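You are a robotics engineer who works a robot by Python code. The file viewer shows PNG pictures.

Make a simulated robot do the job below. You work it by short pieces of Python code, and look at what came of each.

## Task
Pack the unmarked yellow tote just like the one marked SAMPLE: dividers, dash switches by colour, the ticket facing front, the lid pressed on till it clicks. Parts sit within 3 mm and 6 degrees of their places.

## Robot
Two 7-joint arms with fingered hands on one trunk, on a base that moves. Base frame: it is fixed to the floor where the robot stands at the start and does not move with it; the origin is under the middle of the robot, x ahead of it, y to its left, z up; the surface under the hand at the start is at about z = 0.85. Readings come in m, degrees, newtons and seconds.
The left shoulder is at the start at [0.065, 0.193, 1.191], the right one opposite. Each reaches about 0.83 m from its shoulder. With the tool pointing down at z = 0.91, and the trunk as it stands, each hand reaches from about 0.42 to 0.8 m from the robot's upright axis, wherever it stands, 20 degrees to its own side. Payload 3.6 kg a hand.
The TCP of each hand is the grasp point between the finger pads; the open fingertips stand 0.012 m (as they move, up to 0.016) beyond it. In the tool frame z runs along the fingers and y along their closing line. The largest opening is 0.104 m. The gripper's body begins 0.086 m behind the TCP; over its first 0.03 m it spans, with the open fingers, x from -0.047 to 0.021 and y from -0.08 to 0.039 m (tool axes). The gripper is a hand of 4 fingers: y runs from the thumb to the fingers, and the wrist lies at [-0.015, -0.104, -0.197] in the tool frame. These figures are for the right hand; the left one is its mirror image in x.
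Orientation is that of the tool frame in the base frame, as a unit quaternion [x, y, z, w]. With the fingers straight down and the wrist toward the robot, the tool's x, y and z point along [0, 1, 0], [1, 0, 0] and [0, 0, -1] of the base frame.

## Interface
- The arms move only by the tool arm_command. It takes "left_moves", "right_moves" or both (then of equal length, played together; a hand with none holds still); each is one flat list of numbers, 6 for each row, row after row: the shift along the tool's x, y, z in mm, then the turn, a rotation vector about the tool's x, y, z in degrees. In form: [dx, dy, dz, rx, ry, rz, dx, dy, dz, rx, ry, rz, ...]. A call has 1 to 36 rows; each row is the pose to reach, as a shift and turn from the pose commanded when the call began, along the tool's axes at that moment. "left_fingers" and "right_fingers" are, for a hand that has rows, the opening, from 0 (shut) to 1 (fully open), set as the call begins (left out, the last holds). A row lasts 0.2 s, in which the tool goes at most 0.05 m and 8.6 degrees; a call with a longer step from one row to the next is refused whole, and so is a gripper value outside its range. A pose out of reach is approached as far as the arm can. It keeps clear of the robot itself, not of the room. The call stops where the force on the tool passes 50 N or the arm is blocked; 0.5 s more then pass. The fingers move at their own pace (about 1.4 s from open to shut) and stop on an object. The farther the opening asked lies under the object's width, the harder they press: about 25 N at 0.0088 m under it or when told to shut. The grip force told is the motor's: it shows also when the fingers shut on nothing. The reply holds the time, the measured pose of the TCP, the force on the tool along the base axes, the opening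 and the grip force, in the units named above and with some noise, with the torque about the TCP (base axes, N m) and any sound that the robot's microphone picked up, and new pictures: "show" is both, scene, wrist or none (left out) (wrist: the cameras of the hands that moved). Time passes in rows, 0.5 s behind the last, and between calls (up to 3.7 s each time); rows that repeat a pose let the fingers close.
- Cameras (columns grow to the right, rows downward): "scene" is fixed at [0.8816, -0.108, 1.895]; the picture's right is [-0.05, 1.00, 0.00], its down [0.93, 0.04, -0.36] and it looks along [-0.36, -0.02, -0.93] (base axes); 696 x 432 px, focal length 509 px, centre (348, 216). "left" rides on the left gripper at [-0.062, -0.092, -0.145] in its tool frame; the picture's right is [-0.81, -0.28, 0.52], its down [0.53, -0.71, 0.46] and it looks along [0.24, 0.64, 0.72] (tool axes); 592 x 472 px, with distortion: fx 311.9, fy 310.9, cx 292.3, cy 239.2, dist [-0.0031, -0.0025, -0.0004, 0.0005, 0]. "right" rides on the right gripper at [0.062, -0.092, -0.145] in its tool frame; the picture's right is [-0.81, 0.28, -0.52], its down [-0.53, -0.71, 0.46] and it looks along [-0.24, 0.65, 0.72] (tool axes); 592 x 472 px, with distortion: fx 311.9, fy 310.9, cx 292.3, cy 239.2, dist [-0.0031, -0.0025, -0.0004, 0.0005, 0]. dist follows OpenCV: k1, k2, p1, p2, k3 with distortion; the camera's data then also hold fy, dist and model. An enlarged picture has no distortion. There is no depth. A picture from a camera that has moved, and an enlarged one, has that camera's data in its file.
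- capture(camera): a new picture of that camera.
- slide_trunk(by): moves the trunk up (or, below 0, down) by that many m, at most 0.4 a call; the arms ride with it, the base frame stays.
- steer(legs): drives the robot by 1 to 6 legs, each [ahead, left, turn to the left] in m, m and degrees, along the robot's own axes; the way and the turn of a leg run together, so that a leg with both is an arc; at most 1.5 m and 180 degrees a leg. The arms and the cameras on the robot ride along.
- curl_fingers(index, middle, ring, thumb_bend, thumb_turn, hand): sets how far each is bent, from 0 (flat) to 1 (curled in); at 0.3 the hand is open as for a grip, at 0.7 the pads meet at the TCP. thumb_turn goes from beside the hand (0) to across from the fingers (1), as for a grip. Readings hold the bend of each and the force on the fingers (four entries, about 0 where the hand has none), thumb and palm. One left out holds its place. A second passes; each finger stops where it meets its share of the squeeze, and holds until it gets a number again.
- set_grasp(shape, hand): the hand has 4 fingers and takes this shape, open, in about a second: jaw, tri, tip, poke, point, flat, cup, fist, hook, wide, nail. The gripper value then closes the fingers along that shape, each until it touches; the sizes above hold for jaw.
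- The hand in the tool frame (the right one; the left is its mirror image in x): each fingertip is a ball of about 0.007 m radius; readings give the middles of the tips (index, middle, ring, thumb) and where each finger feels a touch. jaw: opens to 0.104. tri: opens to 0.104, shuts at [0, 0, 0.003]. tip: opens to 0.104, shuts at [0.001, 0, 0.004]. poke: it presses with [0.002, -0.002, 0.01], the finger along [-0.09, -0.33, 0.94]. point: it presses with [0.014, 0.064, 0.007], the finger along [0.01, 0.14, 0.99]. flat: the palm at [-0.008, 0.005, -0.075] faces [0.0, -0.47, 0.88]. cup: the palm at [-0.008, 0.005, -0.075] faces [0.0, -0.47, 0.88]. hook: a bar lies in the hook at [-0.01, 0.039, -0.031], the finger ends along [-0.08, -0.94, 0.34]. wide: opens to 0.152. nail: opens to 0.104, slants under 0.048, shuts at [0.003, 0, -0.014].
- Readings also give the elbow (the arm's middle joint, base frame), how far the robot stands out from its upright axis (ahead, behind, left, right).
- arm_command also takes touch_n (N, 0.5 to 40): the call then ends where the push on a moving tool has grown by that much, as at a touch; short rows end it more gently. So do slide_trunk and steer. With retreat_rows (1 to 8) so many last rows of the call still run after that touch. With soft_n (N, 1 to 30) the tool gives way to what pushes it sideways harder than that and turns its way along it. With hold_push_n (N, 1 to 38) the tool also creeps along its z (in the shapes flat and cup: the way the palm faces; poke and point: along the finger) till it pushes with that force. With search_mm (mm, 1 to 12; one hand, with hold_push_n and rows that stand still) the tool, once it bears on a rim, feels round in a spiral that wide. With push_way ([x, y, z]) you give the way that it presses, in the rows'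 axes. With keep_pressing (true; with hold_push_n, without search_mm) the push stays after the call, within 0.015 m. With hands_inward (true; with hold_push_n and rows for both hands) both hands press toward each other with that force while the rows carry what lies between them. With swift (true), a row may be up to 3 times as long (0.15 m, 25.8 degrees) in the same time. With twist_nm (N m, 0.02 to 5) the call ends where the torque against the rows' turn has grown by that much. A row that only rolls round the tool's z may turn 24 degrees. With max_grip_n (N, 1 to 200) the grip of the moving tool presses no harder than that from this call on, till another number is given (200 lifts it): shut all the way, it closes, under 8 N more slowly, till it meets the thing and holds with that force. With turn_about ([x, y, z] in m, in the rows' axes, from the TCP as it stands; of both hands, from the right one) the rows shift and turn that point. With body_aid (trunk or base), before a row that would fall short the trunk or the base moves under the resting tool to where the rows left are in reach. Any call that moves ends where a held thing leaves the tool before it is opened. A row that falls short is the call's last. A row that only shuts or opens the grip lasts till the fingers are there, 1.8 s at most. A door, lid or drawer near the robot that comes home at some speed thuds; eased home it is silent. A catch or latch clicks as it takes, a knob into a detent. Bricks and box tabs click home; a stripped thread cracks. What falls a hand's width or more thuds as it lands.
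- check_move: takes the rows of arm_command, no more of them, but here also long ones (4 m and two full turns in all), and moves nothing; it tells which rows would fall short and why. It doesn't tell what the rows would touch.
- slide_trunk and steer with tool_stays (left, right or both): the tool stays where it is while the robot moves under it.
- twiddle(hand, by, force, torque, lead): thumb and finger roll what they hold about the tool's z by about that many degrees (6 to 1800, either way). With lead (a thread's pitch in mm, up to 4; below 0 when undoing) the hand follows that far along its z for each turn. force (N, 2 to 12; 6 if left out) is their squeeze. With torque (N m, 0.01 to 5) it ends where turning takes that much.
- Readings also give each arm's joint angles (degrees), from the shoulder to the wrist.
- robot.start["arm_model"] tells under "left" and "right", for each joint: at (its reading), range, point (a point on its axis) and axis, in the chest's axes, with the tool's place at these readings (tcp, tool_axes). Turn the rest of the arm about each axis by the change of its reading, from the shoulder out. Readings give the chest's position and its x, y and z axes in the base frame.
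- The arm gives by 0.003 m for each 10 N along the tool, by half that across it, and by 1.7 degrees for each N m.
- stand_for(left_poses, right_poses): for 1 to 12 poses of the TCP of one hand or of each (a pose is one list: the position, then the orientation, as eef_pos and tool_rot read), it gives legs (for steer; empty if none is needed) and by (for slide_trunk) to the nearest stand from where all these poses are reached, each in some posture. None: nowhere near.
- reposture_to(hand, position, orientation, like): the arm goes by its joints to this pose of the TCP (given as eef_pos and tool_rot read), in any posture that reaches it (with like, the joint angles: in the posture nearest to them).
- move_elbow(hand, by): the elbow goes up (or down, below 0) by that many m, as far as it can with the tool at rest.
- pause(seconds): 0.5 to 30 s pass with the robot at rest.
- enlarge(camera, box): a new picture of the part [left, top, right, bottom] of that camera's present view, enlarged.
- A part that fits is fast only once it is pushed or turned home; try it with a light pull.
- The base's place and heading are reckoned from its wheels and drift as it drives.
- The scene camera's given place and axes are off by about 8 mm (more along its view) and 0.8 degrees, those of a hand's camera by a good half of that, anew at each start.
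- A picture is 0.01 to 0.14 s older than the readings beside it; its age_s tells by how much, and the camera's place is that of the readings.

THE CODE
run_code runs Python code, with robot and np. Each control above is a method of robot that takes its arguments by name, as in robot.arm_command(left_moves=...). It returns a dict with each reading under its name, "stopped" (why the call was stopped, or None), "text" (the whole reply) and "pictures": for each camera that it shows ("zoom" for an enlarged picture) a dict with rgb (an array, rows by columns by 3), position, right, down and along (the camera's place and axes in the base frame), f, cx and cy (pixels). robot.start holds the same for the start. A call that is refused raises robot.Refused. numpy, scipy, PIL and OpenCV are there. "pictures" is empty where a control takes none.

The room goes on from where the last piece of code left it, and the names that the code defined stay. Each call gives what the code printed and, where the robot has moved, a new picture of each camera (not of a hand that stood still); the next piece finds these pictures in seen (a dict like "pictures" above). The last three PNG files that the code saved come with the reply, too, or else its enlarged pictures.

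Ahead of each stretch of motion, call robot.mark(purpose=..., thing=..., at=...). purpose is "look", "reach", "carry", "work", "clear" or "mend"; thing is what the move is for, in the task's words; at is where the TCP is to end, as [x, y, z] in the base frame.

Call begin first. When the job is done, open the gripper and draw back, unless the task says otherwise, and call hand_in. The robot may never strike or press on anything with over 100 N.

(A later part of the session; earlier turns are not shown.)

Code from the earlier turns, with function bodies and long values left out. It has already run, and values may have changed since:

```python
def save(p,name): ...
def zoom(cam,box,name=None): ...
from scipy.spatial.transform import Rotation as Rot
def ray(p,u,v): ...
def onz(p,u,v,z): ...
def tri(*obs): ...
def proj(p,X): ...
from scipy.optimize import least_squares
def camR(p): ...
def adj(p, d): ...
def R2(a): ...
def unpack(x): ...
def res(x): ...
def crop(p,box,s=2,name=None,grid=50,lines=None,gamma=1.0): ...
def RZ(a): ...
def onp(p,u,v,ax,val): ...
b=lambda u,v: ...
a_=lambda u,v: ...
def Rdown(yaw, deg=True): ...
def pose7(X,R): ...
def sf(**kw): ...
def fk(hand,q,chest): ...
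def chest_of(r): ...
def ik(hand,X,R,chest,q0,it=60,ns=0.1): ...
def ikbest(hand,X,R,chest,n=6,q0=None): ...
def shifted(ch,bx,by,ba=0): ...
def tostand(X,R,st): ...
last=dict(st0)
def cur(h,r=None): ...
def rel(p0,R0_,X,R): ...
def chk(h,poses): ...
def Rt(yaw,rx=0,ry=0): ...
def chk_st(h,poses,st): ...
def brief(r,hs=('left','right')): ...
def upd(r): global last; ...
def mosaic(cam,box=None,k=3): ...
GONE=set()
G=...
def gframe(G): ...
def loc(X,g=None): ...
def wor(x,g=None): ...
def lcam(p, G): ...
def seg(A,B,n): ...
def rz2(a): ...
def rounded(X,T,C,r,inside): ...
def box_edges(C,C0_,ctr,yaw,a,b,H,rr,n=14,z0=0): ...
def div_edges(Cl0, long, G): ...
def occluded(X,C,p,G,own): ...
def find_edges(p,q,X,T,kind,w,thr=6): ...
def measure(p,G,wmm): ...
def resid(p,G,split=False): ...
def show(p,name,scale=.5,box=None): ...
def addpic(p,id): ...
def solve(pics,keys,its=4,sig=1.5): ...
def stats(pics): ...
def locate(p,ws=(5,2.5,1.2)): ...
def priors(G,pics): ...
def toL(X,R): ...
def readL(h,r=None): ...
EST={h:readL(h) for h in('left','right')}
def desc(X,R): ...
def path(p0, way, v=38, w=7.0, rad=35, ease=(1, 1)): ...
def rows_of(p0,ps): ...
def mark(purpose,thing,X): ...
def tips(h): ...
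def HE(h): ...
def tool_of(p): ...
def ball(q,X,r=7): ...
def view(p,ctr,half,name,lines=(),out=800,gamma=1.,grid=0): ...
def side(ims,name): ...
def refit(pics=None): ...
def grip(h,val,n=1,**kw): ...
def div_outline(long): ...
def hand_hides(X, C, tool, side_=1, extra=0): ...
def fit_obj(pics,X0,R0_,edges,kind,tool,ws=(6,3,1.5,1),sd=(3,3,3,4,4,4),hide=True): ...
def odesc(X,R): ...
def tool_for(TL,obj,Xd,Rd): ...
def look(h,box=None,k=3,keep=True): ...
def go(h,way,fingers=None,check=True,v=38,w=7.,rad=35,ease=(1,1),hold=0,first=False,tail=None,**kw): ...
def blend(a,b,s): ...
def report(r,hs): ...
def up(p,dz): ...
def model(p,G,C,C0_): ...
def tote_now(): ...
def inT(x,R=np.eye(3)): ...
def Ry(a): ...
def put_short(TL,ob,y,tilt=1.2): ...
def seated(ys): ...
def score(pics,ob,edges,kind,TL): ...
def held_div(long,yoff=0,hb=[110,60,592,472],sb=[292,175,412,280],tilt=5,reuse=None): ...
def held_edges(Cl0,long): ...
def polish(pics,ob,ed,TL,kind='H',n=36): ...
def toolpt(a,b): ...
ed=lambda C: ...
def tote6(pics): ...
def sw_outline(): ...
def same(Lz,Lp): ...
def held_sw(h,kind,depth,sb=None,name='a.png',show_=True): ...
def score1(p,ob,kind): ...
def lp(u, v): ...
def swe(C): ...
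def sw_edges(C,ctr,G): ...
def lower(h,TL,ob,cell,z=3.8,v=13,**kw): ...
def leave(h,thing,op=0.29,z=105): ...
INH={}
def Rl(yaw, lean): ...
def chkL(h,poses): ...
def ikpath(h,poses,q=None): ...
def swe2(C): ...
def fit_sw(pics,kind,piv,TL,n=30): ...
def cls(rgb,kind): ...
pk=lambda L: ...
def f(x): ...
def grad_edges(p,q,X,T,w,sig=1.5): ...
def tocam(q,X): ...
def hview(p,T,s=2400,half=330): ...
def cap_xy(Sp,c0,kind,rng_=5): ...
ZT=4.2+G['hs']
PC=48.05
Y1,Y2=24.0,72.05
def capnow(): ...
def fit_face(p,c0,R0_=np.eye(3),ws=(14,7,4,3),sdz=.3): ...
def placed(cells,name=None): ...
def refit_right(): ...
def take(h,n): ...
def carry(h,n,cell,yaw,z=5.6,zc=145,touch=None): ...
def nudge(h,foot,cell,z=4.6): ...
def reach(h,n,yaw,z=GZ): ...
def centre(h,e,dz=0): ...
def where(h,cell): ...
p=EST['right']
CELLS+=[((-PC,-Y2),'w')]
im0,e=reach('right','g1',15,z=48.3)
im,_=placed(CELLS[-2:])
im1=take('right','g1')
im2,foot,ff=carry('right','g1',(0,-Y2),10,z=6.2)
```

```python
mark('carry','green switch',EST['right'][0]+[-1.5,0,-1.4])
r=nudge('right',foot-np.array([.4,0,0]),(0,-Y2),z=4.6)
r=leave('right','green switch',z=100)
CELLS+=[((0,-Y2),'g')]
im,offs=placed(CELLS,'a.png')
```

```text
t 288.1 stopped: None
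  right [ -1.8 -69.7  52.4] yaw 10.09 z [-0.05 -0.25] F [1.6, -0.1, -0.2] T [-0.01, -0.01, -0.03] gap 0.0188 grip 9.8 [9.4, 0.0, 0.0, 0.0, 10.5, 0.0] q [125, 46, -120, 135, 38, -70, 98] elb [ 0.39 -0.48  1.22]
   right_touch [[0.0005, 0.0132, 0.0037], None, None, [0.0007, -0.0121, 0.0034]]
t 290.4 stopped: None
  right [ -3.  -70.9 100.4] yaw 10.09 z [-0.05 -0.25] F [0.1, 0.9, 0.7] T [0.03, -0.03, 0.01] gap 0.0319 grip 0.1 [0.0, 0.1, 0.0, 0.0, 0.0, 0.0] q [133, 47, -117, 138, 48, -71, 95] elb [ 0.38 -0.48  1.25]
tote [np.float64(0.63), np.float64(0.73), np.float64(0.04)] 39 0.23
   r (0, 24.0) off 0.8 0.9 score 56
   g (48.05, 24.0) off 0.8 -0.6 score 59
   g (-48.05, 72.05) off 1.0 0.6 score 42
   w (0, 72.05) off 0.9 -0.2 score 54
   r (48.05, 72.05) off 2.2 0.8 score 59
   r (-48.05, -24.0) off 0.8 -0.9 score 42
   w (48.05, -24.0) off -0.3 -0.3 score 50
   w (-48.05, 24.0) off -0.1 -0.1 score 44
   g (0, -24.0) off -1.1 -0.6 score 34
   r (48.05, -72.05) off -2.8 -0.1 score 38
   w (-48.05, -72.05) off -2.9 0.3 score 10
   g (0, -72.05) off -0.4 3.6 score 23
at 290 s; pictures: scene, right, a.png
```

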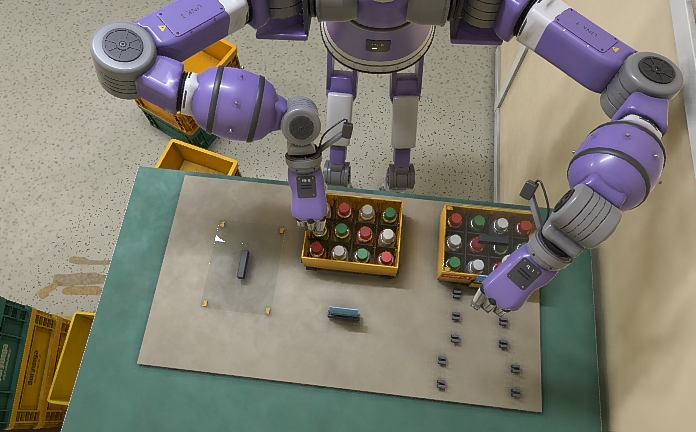

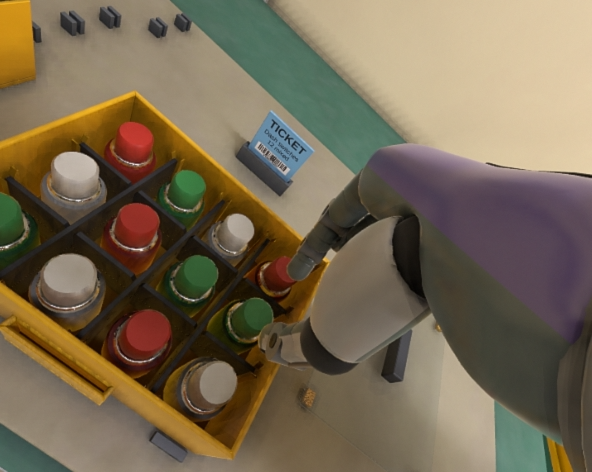

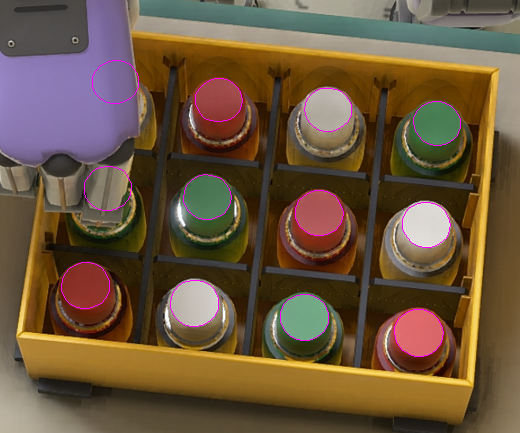

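```python
h='right'
Lp=look(h,[0,0,592,472],3);TL=tool_of(Lp);print(desc(*TL),desc(*EST[h]));EST[h]=TL
Lz=same(mosaic(h,[160,230,340,430],5),Lp)
ls=[]
for cell in [(0,-Y2),(PC,-Y2),(-PC,-Y2),(0,-Y1)]:
    c0=inT([cell[0],cell[1],ZT])[0]
    f,ol=fit_face(Lz,c0,ws=(12,7,4,3),sdz=.1);ls.append(ol)
view(Lz,np.array([0,-72,50.]),(420,420),'a.png',ls,700)
tips(h)
```

```text
R84_ 64 med 0.22 in 0.94 [ 1.04 -0.16 -0.17 -0.07 -0.02 -0.02]
[ -2.1 -70.8  99.5] yaw 10.01 z [-0.07 -0.2 ] [ -2.3 -70.5 100.2] yaw 10.07 z [-0.08 -0.24]
face [1.02 0.69 0.01] 41 of 60
face [-2.9  -0.01  0.  ] 46 of 60
face [ 0.66 -0.58 -0.01] 57 of 60
face [-1.15 -0.64  0.01] 31 of 60
right tip [[-0.3, 23.1, 4.2], [-8.2, -4.2, -50.0], [-25.4, -7.0, -56.3], [0.5, -24.6, 3.6]] [0.58, 0.95, 0.95, 0.58, 1.0]
at 290 s; pictures: a.png
```

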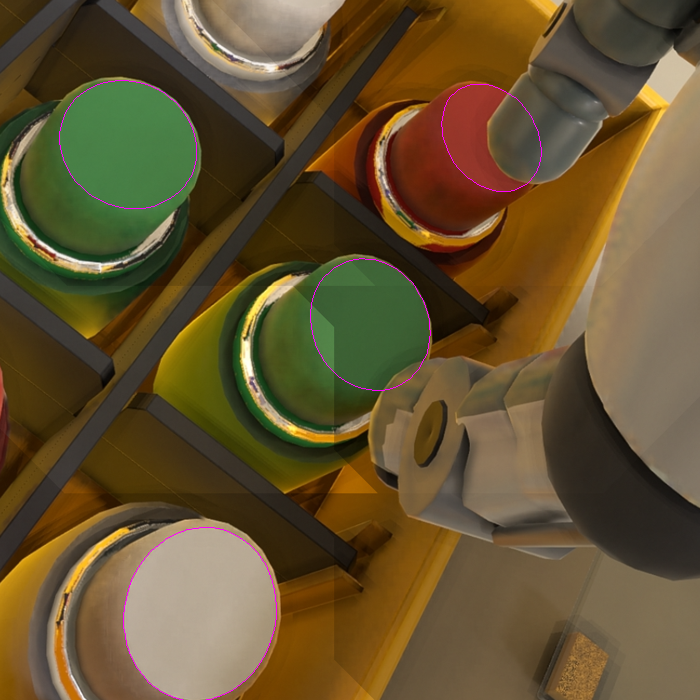

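```python
print({k:round(float(v),1) for k,v in G.items() if np.isscalar(v) and not k[0].isupper() or k in('H',)})
h='right';R=Rt(0)
mark('mend','red switch',[58,-71.5,56.5])
r=go(h,[(np.array([50,-71.5,96.]),R),(np.array([55.5,-71.5,80.]),R)],fingers=.45,v=22,rad=14);tips(h)
Lp=look(h,[0,0,592,472],3);TL=tool_of(Lp);print(desc(*TL),desc(*EST[h]));EST[h]=TL
tp=TL[0]+np.array(last['right_fingertips'])*1000@TL[1].T;print(tp.round(1))
view(Lp,np.array([45,-72,55.]),(250,250),'a.png',[],600)
```

```text
{'ox': 525.9, 'oy': -115.9, 'oz': 859.8, 'oa': -3.6, 'a': 73.5, 'b': 97.5, 'H': 66.4, 'rr': 0.9, 'sx': -1.4, 'sy': 283.4, 'sa': 0.0, 'rb': 17.8, 'rc': 11.8, 'hs': 53.9, 'rk': 2.2, 'dh': 40.0, 'dt': 1.5, 'bx1': 309.2, 'by1': 399.3, 'bx0': -109.6, 'by0': -399.3, 'ba': -0.0, 'r1x': -50.3, 'r1y': -213.1, 'r2x': 237.7, 'r2y': 267.4, 'r3x': 149.0, 'r3y': 124.4, 'r4x': 238.3, 'r4y': -156.8, 'w1x': 147.3, 'w1y': -336.9, 'w2x': 110.9, 'w2y': -64.7, 'w3x': 138.6, 'w3y': 38.0, 'w4x': 264.3, 'w4y': -242.8, 'g1x': 239.5, 'g1y': -337.9, 'g2x': 281.8, 'g2y': -84.3, 'g3x': 251.6, 'g3y': -1.5, 'g4x': 255.5, 'g4y': 58.5, 'scene0': 4.0, 'scene1': -3.8, 'scene2': -13.9, 'scene3': 0.1, 'scene4': -0.4, 'scene5': -0.2, 'right0': 1.3, 'right1': 0.7, 'right2': 6.6, 'right3': 0.1, 'right4': 0.3, 'right5': -0.1, 'left0': 0.7, 'left1': -0.2, 'left2': -3.4, 'left3': 0.1, 'left4': -0.3, 'left5': 0.1, 'e0x': -0.2, 'e0y': -1.0, 'e0a': 0.0, 'e2x': 0.0, 'e2y': 0.0, 'e2a': 0.0, 'tx': 0.6, 'ty': 0.7, 'ta': 0.0, 'rf': 2.8}
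t 291.9 stopped: None
  right [ 57.  -72.5  79.5] yaw 0.12 z [ 0.25 -0.07] F [0.4, 0.6, -0.9] T [-0.02, 0.02, 0.02] gap 0.0454 grip 0.0 [0.0, 0.1, 0.1, 0.0, 0.0, 0.1] q [130, 42, -117, 125, 49, -71, 99] elb [ 0.4  -0.46  1.24]
right tip [[0.0, 29.9, 3.6], [-8.2, -4.0, -47.1], [-24.7, -8.0, -54.4], [0.3, -31.6, 3.1]] [0.52, 0.93, 0.95, 0.54, 1.0]
R85_ 38 med 0.44 in 0.95 [ 0.81  0.54 -0.33  0.02  0.04  0.01]
[ 56.3 -71.8  80.9] yaw 0.12 z [ 0.18 -0.09] [ 56.3 -72.   79.7] yaw 0.06 z [ 0.12 -0.04]
[[ 86.2 -71.7  77.4]
 [ 52.1 -79.9 128. ]
 [ 48.2 -96.4 135.3]
 [ 24.7 -71.5  77.7]]
at 292 s; pictures: scene, right, a.png
```

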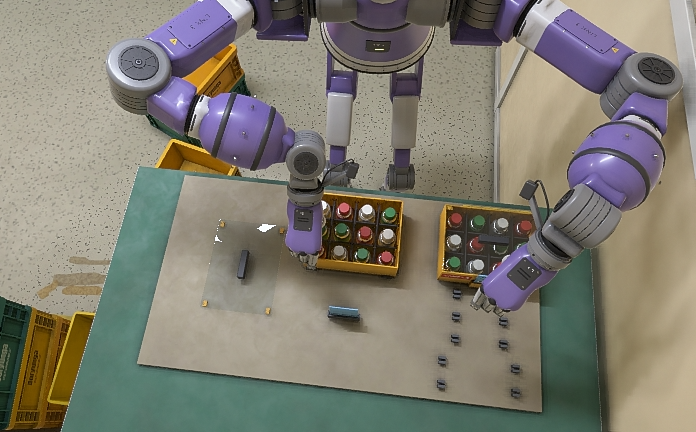

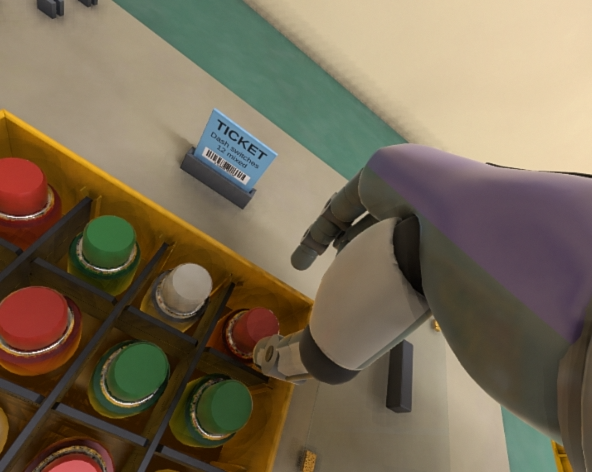

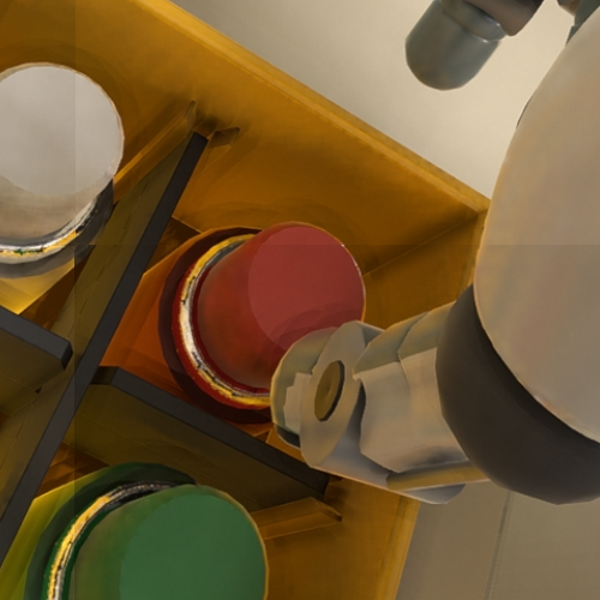

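```python
p0=np.array([56.3,-71.8,57.]);
r=go(h,[(p0,R)],v=10,touch_n=4)
if not r['stopped']:
    mark('mend','red switch',p0+[4.6,0,0])
    r=go(h,[(p0+[4.6,0,0],R)],v=2.5)
Lp=look(h,[0,0,592,472],3);TL=tool_of(Lp);print(desc(*TL),desc(*EST[h]));EST[h]=TL
tp=TL[0]+np.array(last['right_fingertips'])*1000@TL[1].T;print(tp.round(1))
Lz=same(mosaic(h,[160,220,340,430],5),Lp);ls=[]
for cell in [(0,-Y2),(PC,-Y2)]:
    c0=inT([cell[0],cell[1],ZT])[0]
    f,ol=fit_face(Lz,c0,ws=(12,7,4,3),sdz=.1);ls.append(ol)
view(Lz,np.array([30,-72,55.]),(400,400),'a.png',ls,600)
```

```text
t 293.5 stopped: None
  right [ 55.4 -71.7  55.4] yaw 0.12 z [-0.42  0.39] F [0.1, -0.8, -0.3] T [-0.03, 0.0, 0.01] gap 0.0454 grip 0.1 [0.1, 0.0, 0.1, 0.0, 0.1, 0.0] q [126, 41, -118, 124, 45, -70, 100] elb [ 0.4  -0.46  1.22]
t 294.7 stopped: None
  right [ 61.1 -71.8  58.1] yaw -0.28 z [-0.08  0.08] F [-0.6, 0.5, 0.1] T [0.0, 0.02, -0.02] gap 0.0457 grip 0.1 [0.1, 0.0, 0.0, 0.0, 0.1, 0.0] q [126, 41, -118, 123, 46, -70, 99] elb [ 0.41 -0.46  1.22]
R86_ 32 med 0.42 in 1.00 [ 0.8   0.21  0.65  0.04 -0.08 -0.05]
[ 61.9 -72.2  57.1] yaw -0.16 z [-0.03  0.09] [ 61.  -71.8  57.5] yaw -0.14 z [-0.04  0.04]
[[ 91.8 -72.3  53.5]
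 [ 57.9 -80.4 104.2]
 [ 53.8 -96.9 111.4]
 [ 30.3 -71.8  54. ]]
face [ 1.23  0.61 -0.01] 42 of 60
face [ 1.38 -0.24 -0.  ] 42 of 60
at 295 s; pictures: scene, right, a.png
```

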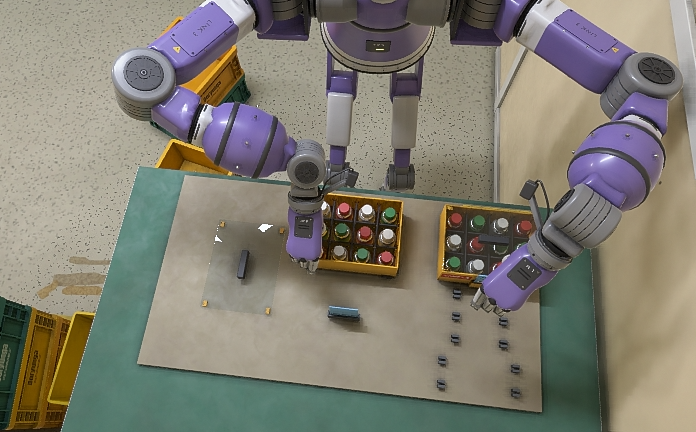

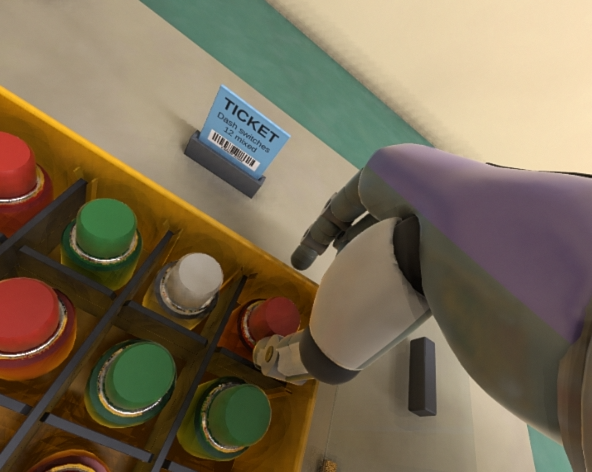

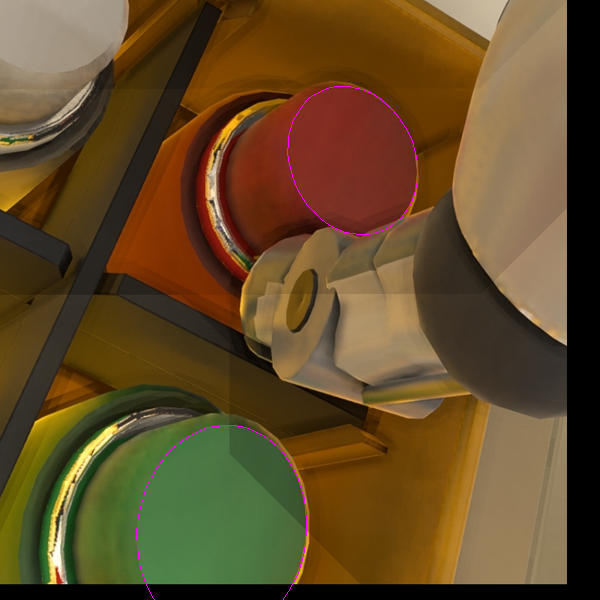

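```python
Lt=same(mosaic(h,[170,70,310,210],6),Lp)
Sp=mosaic('scene',[310,290,380,335],6)
def tk_edges(C,hw=27.75,hh=70,t=1.0,zlo=-42):
    # origin: the middle of the top edge; x: the plate's normal
    sx=1 if C[0]>0 else -1;sy=1 if C[1]>0 else -1
    X=[];T=[]
    x,t_=seg([-sx*t,-hw+3,0],[-sx*t,hw-3,0],16);X.append(x);T.append(t_)
    for s in(1,-1):
        xx=(-sx*t if (s*C[1]>hw) else sx*t)
        x,t_=seg([xx,s*hw,-3],[xx,s*hw,zlo],14);X.append(x);T.append(t_)
    return np.vstack(X),np.vstack(T)
ob=fit_obj([Lt,Sp],np.array([167.5,0,72.5]),np.eye(3),tk_edges,'k',TL,hide=False,sd=(3,3,3,1,1.5,1.5));print(ob[0].round(2),Rot.from_matrix(ob[1]).as_rotvec(degrees=True).round(2))
def tk_out(ob,hh=70): return [np.array([[s,-27.75,-hh],[s,-27.75,0],[s,27.75,0],[s,27.75,-hh],[s,-27.75,-hh]])@ob[1].T+ob[0] for s in(-1,1)]
side([view(Lt,np.array([167,0,45.]),(400,400),None,tk_out(ob),600),view(Sp,np.array([167,0,45.]),(180,130),None,tk_out(ob),600)],'a.png')
for yaw,rx in[(0,0),(0,5),(0,10),(0,15),(0,20)]:
    print(yaw,rx,chkL(h,[(np.array([61,-72,110.]),Rt(0)),(np.array([167,0,110.]),Rt(yaw,rx)),(np.array([167,0,70.]),Rt(yaw,rx)),(np.array([167,0,150.]),Rt(yaw,rx)),(np.array([-77,0,150.]),Rt(yaw,rx)),(np.array([-77,0,110.]),Rt(yaw,rx)),(np.array([-77,0,80.]),Rt(yaw,rx))]))
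```

```text
fit [(44, 0.28, 37), (41, 0.59, 40)] sd [0.08 0.08 0.06 0.14 0.53 0.22]
[167.2   -0.11  71.57] [0.07 0.73 0.28]
0 0 every row is in reach
0 5 every row is in reach
0 10 every row is in reach
0 15 every row is in reach
0 20 every row is in reach
at 295 s; pictures: scene, a.png
```

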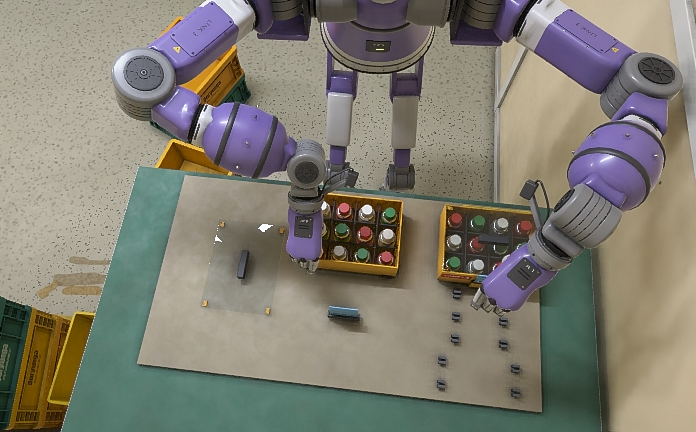

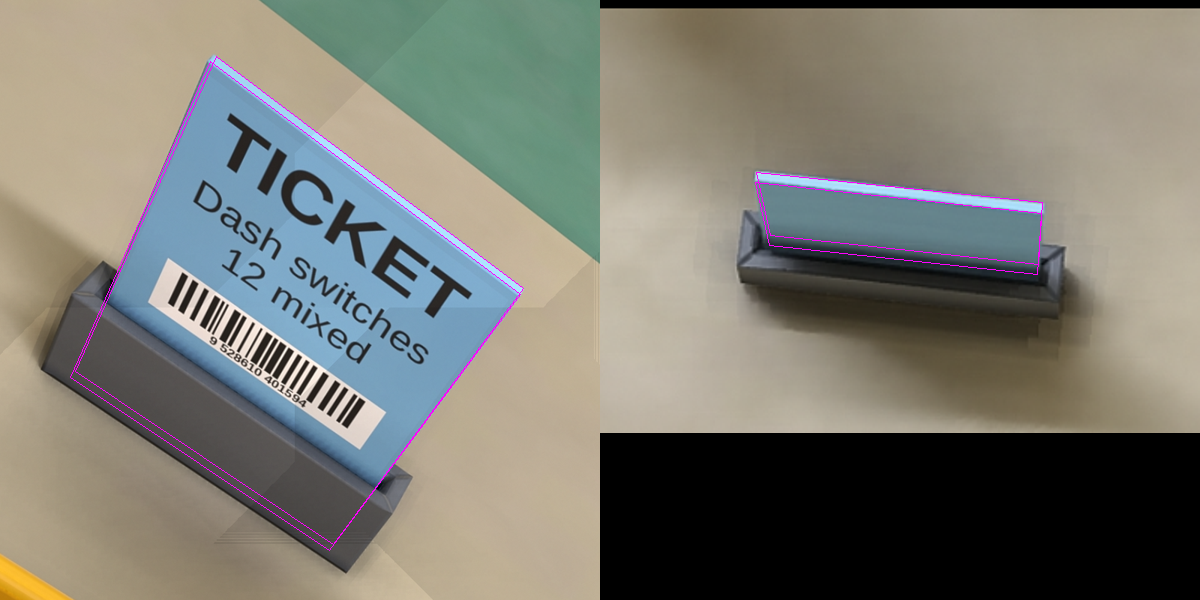

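```python
TK0=ob
tgt=np.array([167.4,-0.3,69.6]);R=Rt(0)
mark('reach','ticket',tgt)
p=EST[h][0]
r=go(h,[(p+[-1.5,0,10],R),(np.array([61,-71,98.]),R),(np.array([167.4,-.3,104]),R),(tgt,R)],v=30,rad=18)
Lp=look(h,[0,0,592,472],3);TL=tool_of(Lp);print(desc(*TL),desc(*EST[h]))
Lt=same(mosaic(h,[190,220,370,420],5),Lp)
ob=fit_obj([Lt],*TK0,tk_edges,'k',TL,hide=False,sd=(3,3,3,.5,.5,.5));print(ob[0].round(2),Rot.from_matrix(ob[1]).as_rotvec(degrees=True).round(2))
print('ticket top in tool',((ob[0]-TL[0])@TL[1]).round(1));tips(h)
view(Lt,np.array([167,0,45.]),(400,400),'a.png',tk_out(ob),600)
```

```text
t 296.9 stopped: None
  right [166.7  -0.5  69.4] yaw -0.28 z [-0.08  0.08] F [-1.5, 0.3, -0.4] T [0.0, 0.03, -0.02] gap 0.0457 grip 0.1 [0.1, 0.1, 0.1, 0.0, 0.0, 0.1] q [124, 23, -113, 92, 57, -62, 87] elb [ 0.45 -0.37  1.23]
R87_ 16 med 0.22 in 1.00 [ 0.56  0.03  0.48  0.03 -0.08 -0.01]
[166.4   0.3  70. ] yaw -0.25 z [-0.12  0.12] [167.1  -0.4  69.5] yaw -0.14 z [-0.04  0.04]
  fit [(35, 0.1, 31)] sd [0.49 0.16 0.77 0.46 1.1  0.32]
[171.96  -2.14  63.36] [ 0.21 -2.12  0.05]
ticket top in tool [-2.4  5.5  6.6]
right tip [[0.0, 29.9, 3.6], [-8.2, -4.0, -47.1], [-24.7, -8.0, -54.4], [0.3, -31.6, 3.1]] [0.52, 0.93, 0.95, 0.54, 1.0]
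at 297 s; pictures: scene, right, a.png
```

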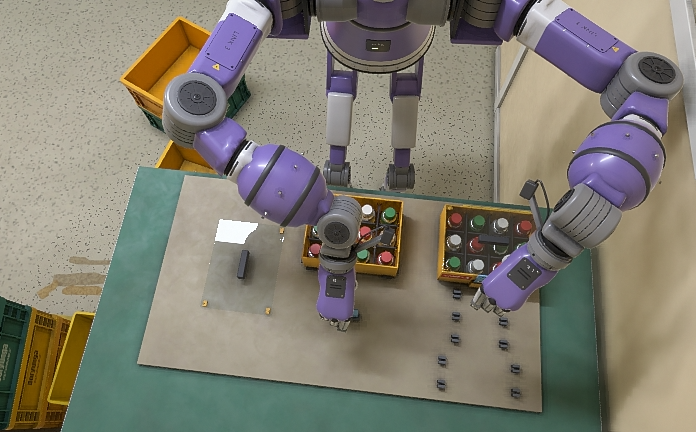

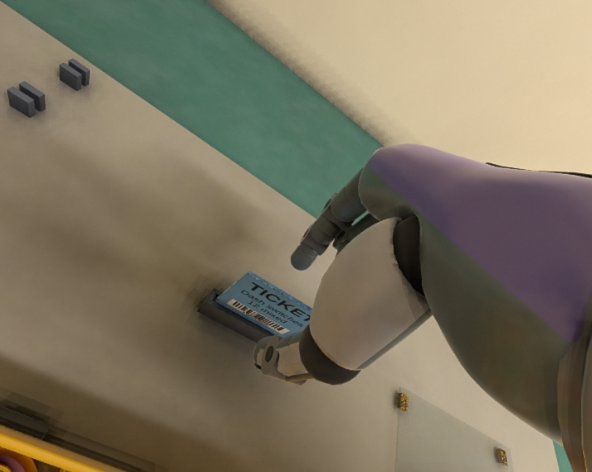

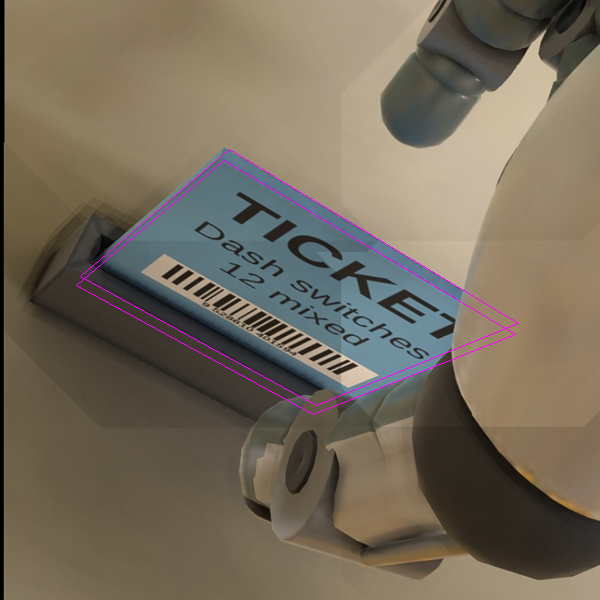

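```python
Lt2=Lt
view(Lt2,np.array([167,0,45.]),(400,400),'a.png',tk_out(TK0),900)
q=lcam(Lt2,G);print(q['position'])
```

```text
[ 79.3042  59.2545 210.398 ]
at 297 s; pictures: a.png
```

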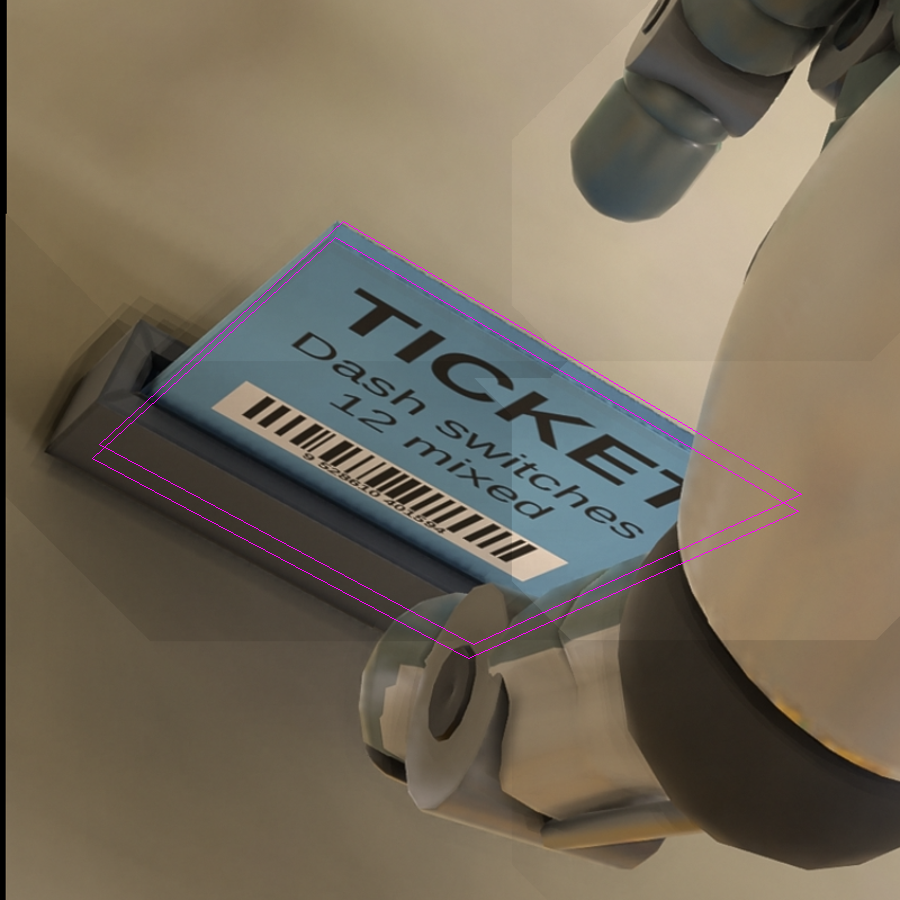

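```python
EST[h]=blend(TL,EST[h],.5)
mark('reach','ticket',EST[h][0])
r=grip(h,0,n=3,max_grip_n=9)
Lp=look(h,[0,0,592,472],3);TL=tool_of(Lp);print(desc(*TL),desc(*EST[h]))
Lt=same(mosaic(h,[190,220,370,420],5),Lp)
view(Lt,np.array([167,0,45.]),(400,400),'a.png',tk_out(TK0),700)
```

```text
t 299.6 stopped: None
  right [166.7  -0.8  69.5] yaw -0.28 z [-0.08  0.08] F [0.3, -0.1, 0.1] T [-0.03, -0.03, -0.02] gap 0.0 grip 9.3 [8.4, 0.0, 0.1, 0.0, 8.1, 0.1] q [124, 23, -113, 92, 57, -62, 87] elb [ 0.45 -0.37  1.23]
   left_mean force [-0.02, 0.04, 0.09]
   right_mean force [-0.07, -0.06, 0.03]
   right_touch [[0.0005, 0.0016, 0.0035], None, None, [-0.0003, -0.0001, 0.0016]]
right tip [[1.0, 6.0, 4.1], [-7.4, -2.6, -53.0], [-25.1, -6.5, -60.9], [0.7, -6.4, 1.7]] [0.7, 0.97, 0.99, 0.71, 1.0]
R88_ 17 med 0.23 in 1.00 [ 0.59  0.03  0.51  0.03 -0.08 -0.01]
[166.4  -0.   70.1] yaw -0.27 z [-0.07  0.13] [166.8  -0.1  69.8] yaw -0.20 z [-0.08  0.08]
at 300 s; pictures: scene, right, a.png
```

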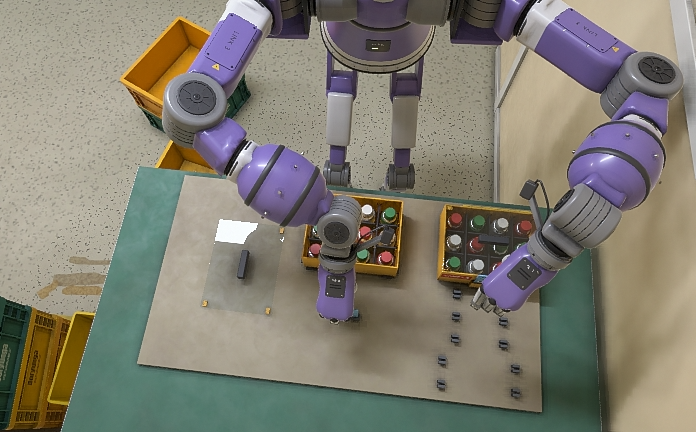

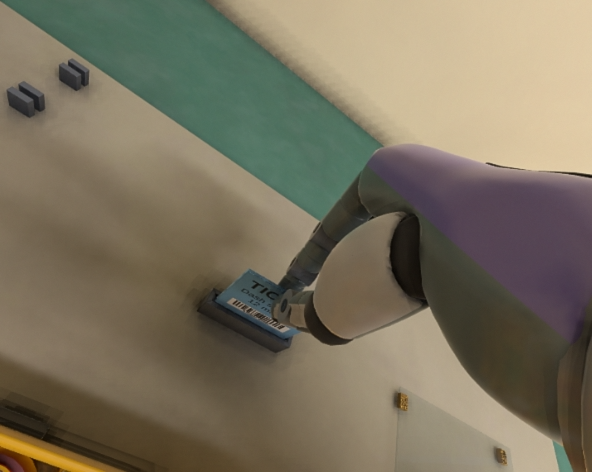

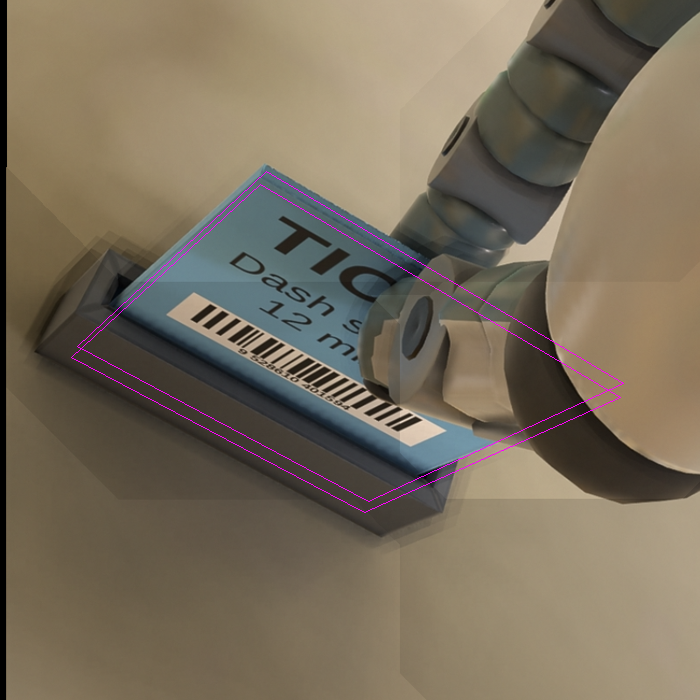

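```python
EST[h]=blend(TL,EST[h],.5);p=EST[h][0];R=Rt(0)
mark('carry','ticket',[-77,0.7,80])
r=go(h,[(p+[0,0,32],R),(np.array([160,0,156.]),R),(np.array([-79,.7,156.]),R),(np.array([-79.5,.7,142.]),R)],v=30,rad=26,tail=None);tips(h)
GONE.add('tk')
Lp=look(h,[0,0,592,472],3);TL=tool_of(Lp);print(desc(*TL),desc(*EST[h]))
Lt=same(mosaic(h,[150,220,370,440],5),Lp)
view(Lt,np.array([-78,0,90.]),(500,500),'a.png',[],1000)
```

```text
t 302.8 stopped: None
  right [-80.4   0.8 141.8] yaw 0.20 z [ 0.17 -0.32] F [-0.2, 0.2, 0.8] T [-0.03, -0.02, -0.02] gap 0.0 grip 8.4 [8.5, 0.0, 0.1, 0.0, 8.4, 0.0] q [138, 24, -107, 144, 65, -90, 125] elb [ 0.43 -0.37  1.3 ]
   right_touch [[0.0004, 0.0008, 0.0031], None, None, [-0.0005, 0.0001, 0.0035]]
right tip [[1.0, 6.0, 4.1], [-7.9, -1.4, -58.8], [-24.6, -4.3, -65.9], [0.7, -6.4, 1.7]] [0.7, 1.0, 1.0, 0.71, 1.0]
R89_ 72 med 0.20 in 0.99 [ 1.25  0.45 -0.07  0.03 -0.08  0.04]
[-79.9   0.2 141.8] yaw 0.25 z [ 0.12 -0.34] [-80.    0.8 141.9] yaw 0.10 z [ 0.09 -0.16]
at 303 s; pictures: scene, right, a.png
```

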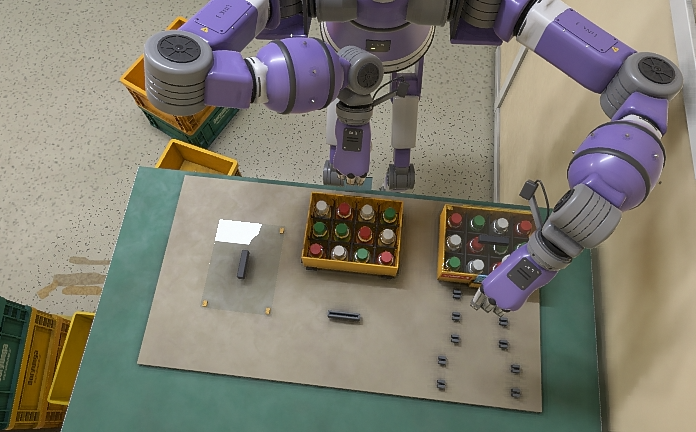

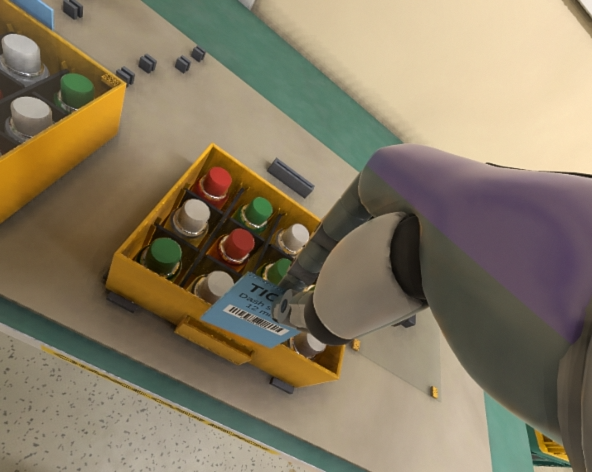

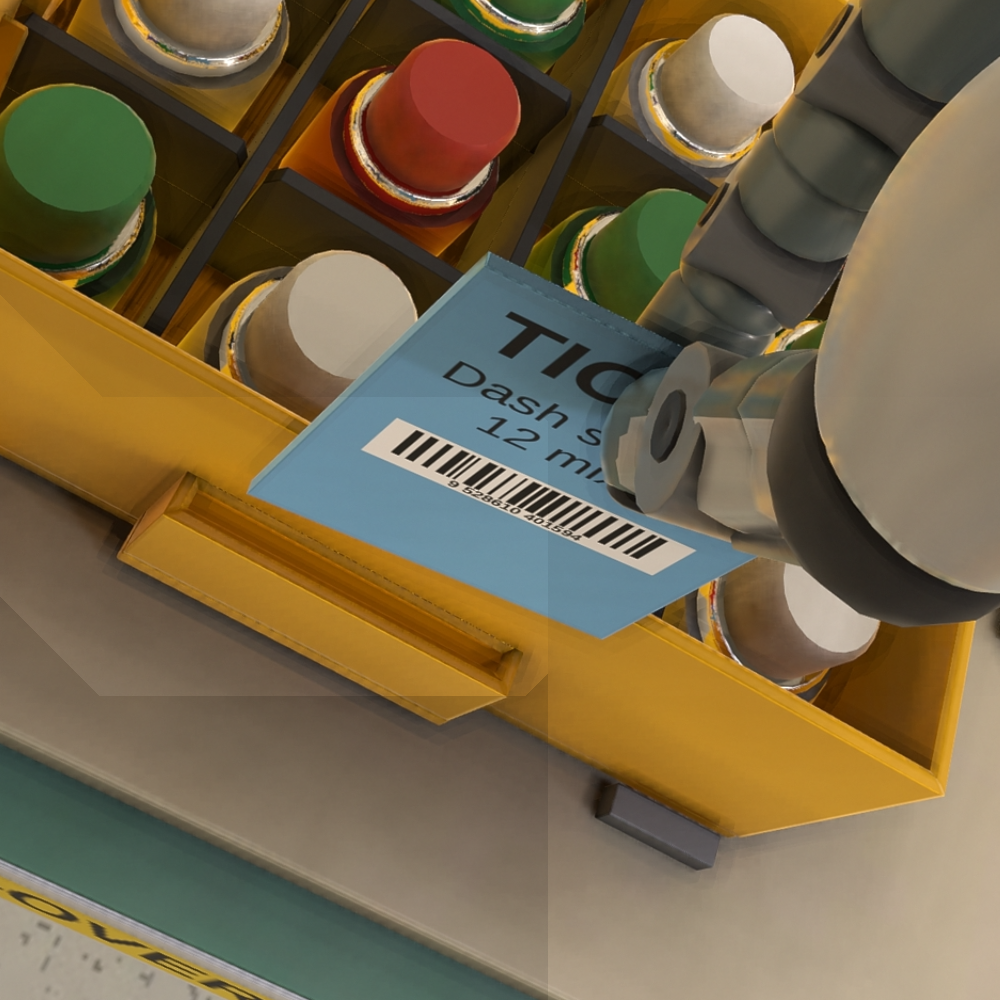

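```python
Sp=mosaic('scene',[325,165,385,205],6)
def tk_e(hh,hw=27.75,t=1.0):
    def ed(C):
        sx=1 if C[0]>0 else -1
        X=[];T=[]
        for A,B,n in [([-sx*t,-hw+3,0],[-sx*t,hw-3,0],16),([sx*t,-hw+3,-hh],[sx*t,hw-3,-hh],16)]:
            x,t_=seg(A,B,n);X.append(x);T.append(t_)
        for s in(1,-1):
            xx=(-sx*t if (s*C[1]>hw) else sx*t)
            x,t_=seg([xx,s*hw,-3],[xx,s*hw,-hh+3],18);X.append(x);T.append(t_)
        return np.vstack(X),np.vstack(T)
    return ed
q=lcam(Lt,G);u0=proj(q,np.array([-78,0,90.])).astype(int)-500
cs=np.array([[490,253],[250,495],[603,638]])+u0
for hh in(64,66,68,70):
    P=np.array([[1,27.75,0],[-1,27.75,-hh],[-1,-27.75,-hh]])
    def f(x):
        Ro=Rot.from_rotvec(x[3:],degrees=True).as_matrix();pinch=TL[0]+TL[1]@[.5,0,3.]
        return np.r_[(proj(q,P@Ro.T+x[:3])-cs).ravel()/1.5,((pinch-x[:3])@Ro-[0,.5,-5.5])/[.5,1,1.5]]
    s=least_squares(f,[-80,0,144,0,0,0]);print(hh,s.x.round(1),s.fun.round(1))
    ob=fit_obj([Lt,Sp],s.x[:3],Rot.from_rotvec(s.x[3:],degrees=True).as_matrix(),tk_e(hh),'k',TL,ws=(2,1.2,1),hide=False,sd=(2,2,2,3,3,3));print('   ',ob[0].round(2),Rot.from_matrix(ob[1]).as_rotvec(degrees=True).round(2),'bottom',(ob[0]+ob[1]@[0,0,-hh]).round(1),'pinch',((TL[0]+TL[1]@[.5,0,3.]-ob[0])@ob[1]).round(1))
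    if hh==68: ob68=ob
side([view(Lt,np.array([-78,0,100.]),(350,350),None,tk_out(ob68,68),700),view(Sp,np.array([-78,0,110.]),(150,120),None,tk_out(ob68,68),600)],'a.png')
view(Lt,np.array([-78,0,25.]),(240,170),'b.png',[],1200,gamma=.7,grid=20)
```

```text
64 [-78.2   0.7 143.9   1.7   6.8   7.3] [ 0.3  0.8 -2.1 -1.1  1.9  0.7 -2.  -0.5  0.1]
  fit [(46, 0.24, 44), (31, 1.05, 22)] sd [0.15 0.08 0.25 0.11 0.1  0.12]
    [-77.85  -0.03 140.64] [1.12 6.05 6.96] bottom [-84.7   0.8  77. ] pinch [-1.7  0.9 -2.1]
66 [-78.4   0.7 144.4   1.1   5.9   7.1] [ 0.2  0.7 -1.5 -0.8  1.4  0.6 -1.7 -0.5 -0.2]
  fit [(46, 0.39, 46), (31, 1.32, 18)] sd [0.17 0.1  0.33 0.12 0.1  0.16]
    [-78.62   0.23 142.05] [0.74 4.96 6.94] bottom [-84.4   0.7  76.3] pinch [-0.9  0.5 -3.4]
68 [-78.7   0.8 144.9   0.6   5.    6.8] [ 0.1  0.5 -1.  -0.6  0.9  0.4 -1.3 -0.6 -0.4]
  fit [(46, 0.36, 46), (30, 1.79, 12)] sd [0.17 0.11 0.36 0.11 0.1  0.19]
    [-79.19   0.44 143.12] [0.35 4.01 6.87] bottom [-84.    0.6  75.3] pinch [-0.3  0.3 -4.4]
70 [-78.9   0.9 145.4   0.2   4.1   6.6] [ 0.   0.3 -0.4 -0.3  0.4  0.3 -0.9 -0.6 -0.8]
  fit [(44, 0.38, 44), (29, 1.66, 13)] sd [0.44 0.16 0.59 0.21 0.51 0.18]
    [-78.73   0.33 145.37] [0.49 4.37 6.88] bottom [-84.1   0.6  75.6] pinch [-0.6  0.4 -6.6]
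at 303 s; pictures: a.png, b.png
```

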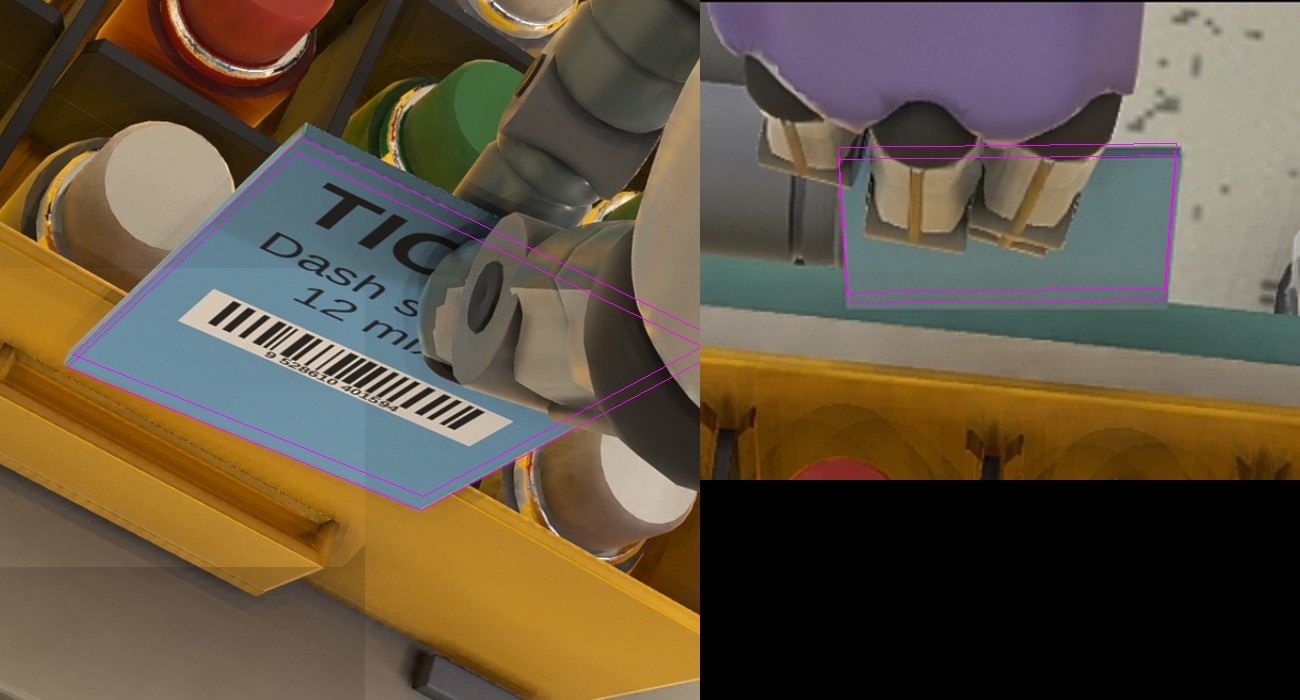

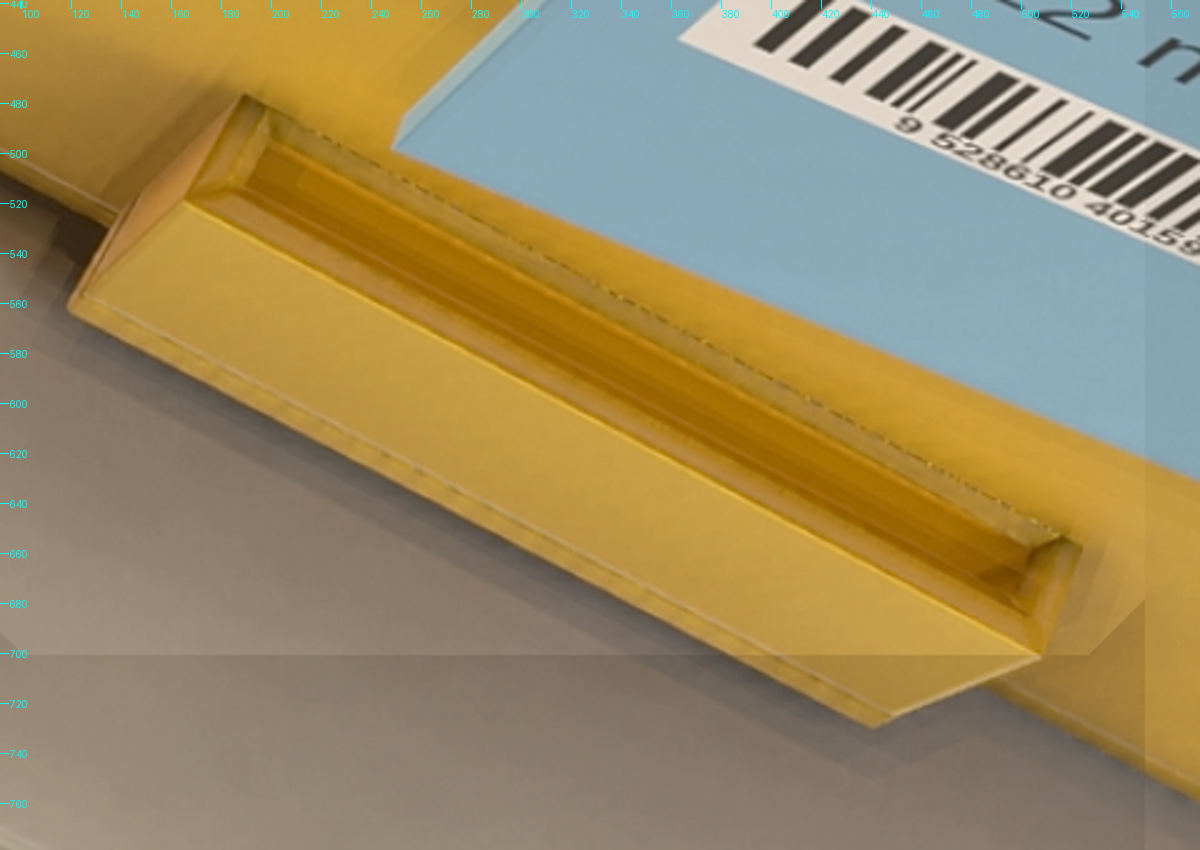

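```python
u1=proj(q,np.array([-78,0,25.])).astype(int)-[240,170]
def ray(q,u): d=q['right']*(u[0]-q['cx'])/q['f']+q['down']*(u[1]-q['cy'])/q['f']+q['along'];return d
def onx(q,u,x): d=ray(q,u);return q['position']+d*(x-q['position'][0])/d[0]
def onzz(q,u,z): d=ray(q,u);return q['position']+d*(z-q['position'][2])/d[2]
U=lambda a:u1+(np.array(a)+.5)/2.5-.5
xw=G['tx']-G['a']
bl=onx(q,U((246,95)),xw);br=onx(q,U((1081,546)),xw);zz=(bl[2]+br[2])/2
print(bl.round(1),br.round(1),onzz(q,U((186,200)),zz).round(1),onzz(q,U((1041,657)),zz).round(1))
print('slot',[onzz(q,U(a),zz-2).round(1) for a in[(268,138),(235,192),(1027,567),(1022,612)]])
print('front bottom',onx(q,U((68,312)),-81).round(1),onx(q,U((875,728)),-81).round(1))
ob=(np.array([-78.9,.4,144.3]),Rot.from_rotvec([.4,4.2,6.88],degrees=True).as_matrix());HH=69
for zb in(40,30,12):
    T=tool_for(TL,ob,[-77,0.7,zb+HH],np.eye(3));print(desc(*T),chkL(h,[T]))
```

```text
[-72.9  31.9  32.8] [-72.9 -31.5  32.9] [-80.4  32.   32.8] [-80.6 -31.6  32.8]
slot [array([-73.9,  29.2,  30.8]), array([-77.9,  29.3,  30.8]), array([-75.1, -29.2,  30.8]), array([-77.8, -30. ,  30.8])]
front bottom [-81.   32.1   5.6] [-81.  -31.6   6.2]
[-77.8   0.6 106.4] yaw -6.63 z [ 4.24 -1.  ] every row is in reach
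[-77.8   0.6  96.4] yaw -6.63 z [ 4.24 -1.  ] every row is in reach
[-77.8   0.6  78.4] yaw -6.63 z [ 4.24 -1.  ] every row is in reach
at 303 s; pictures: scene
```

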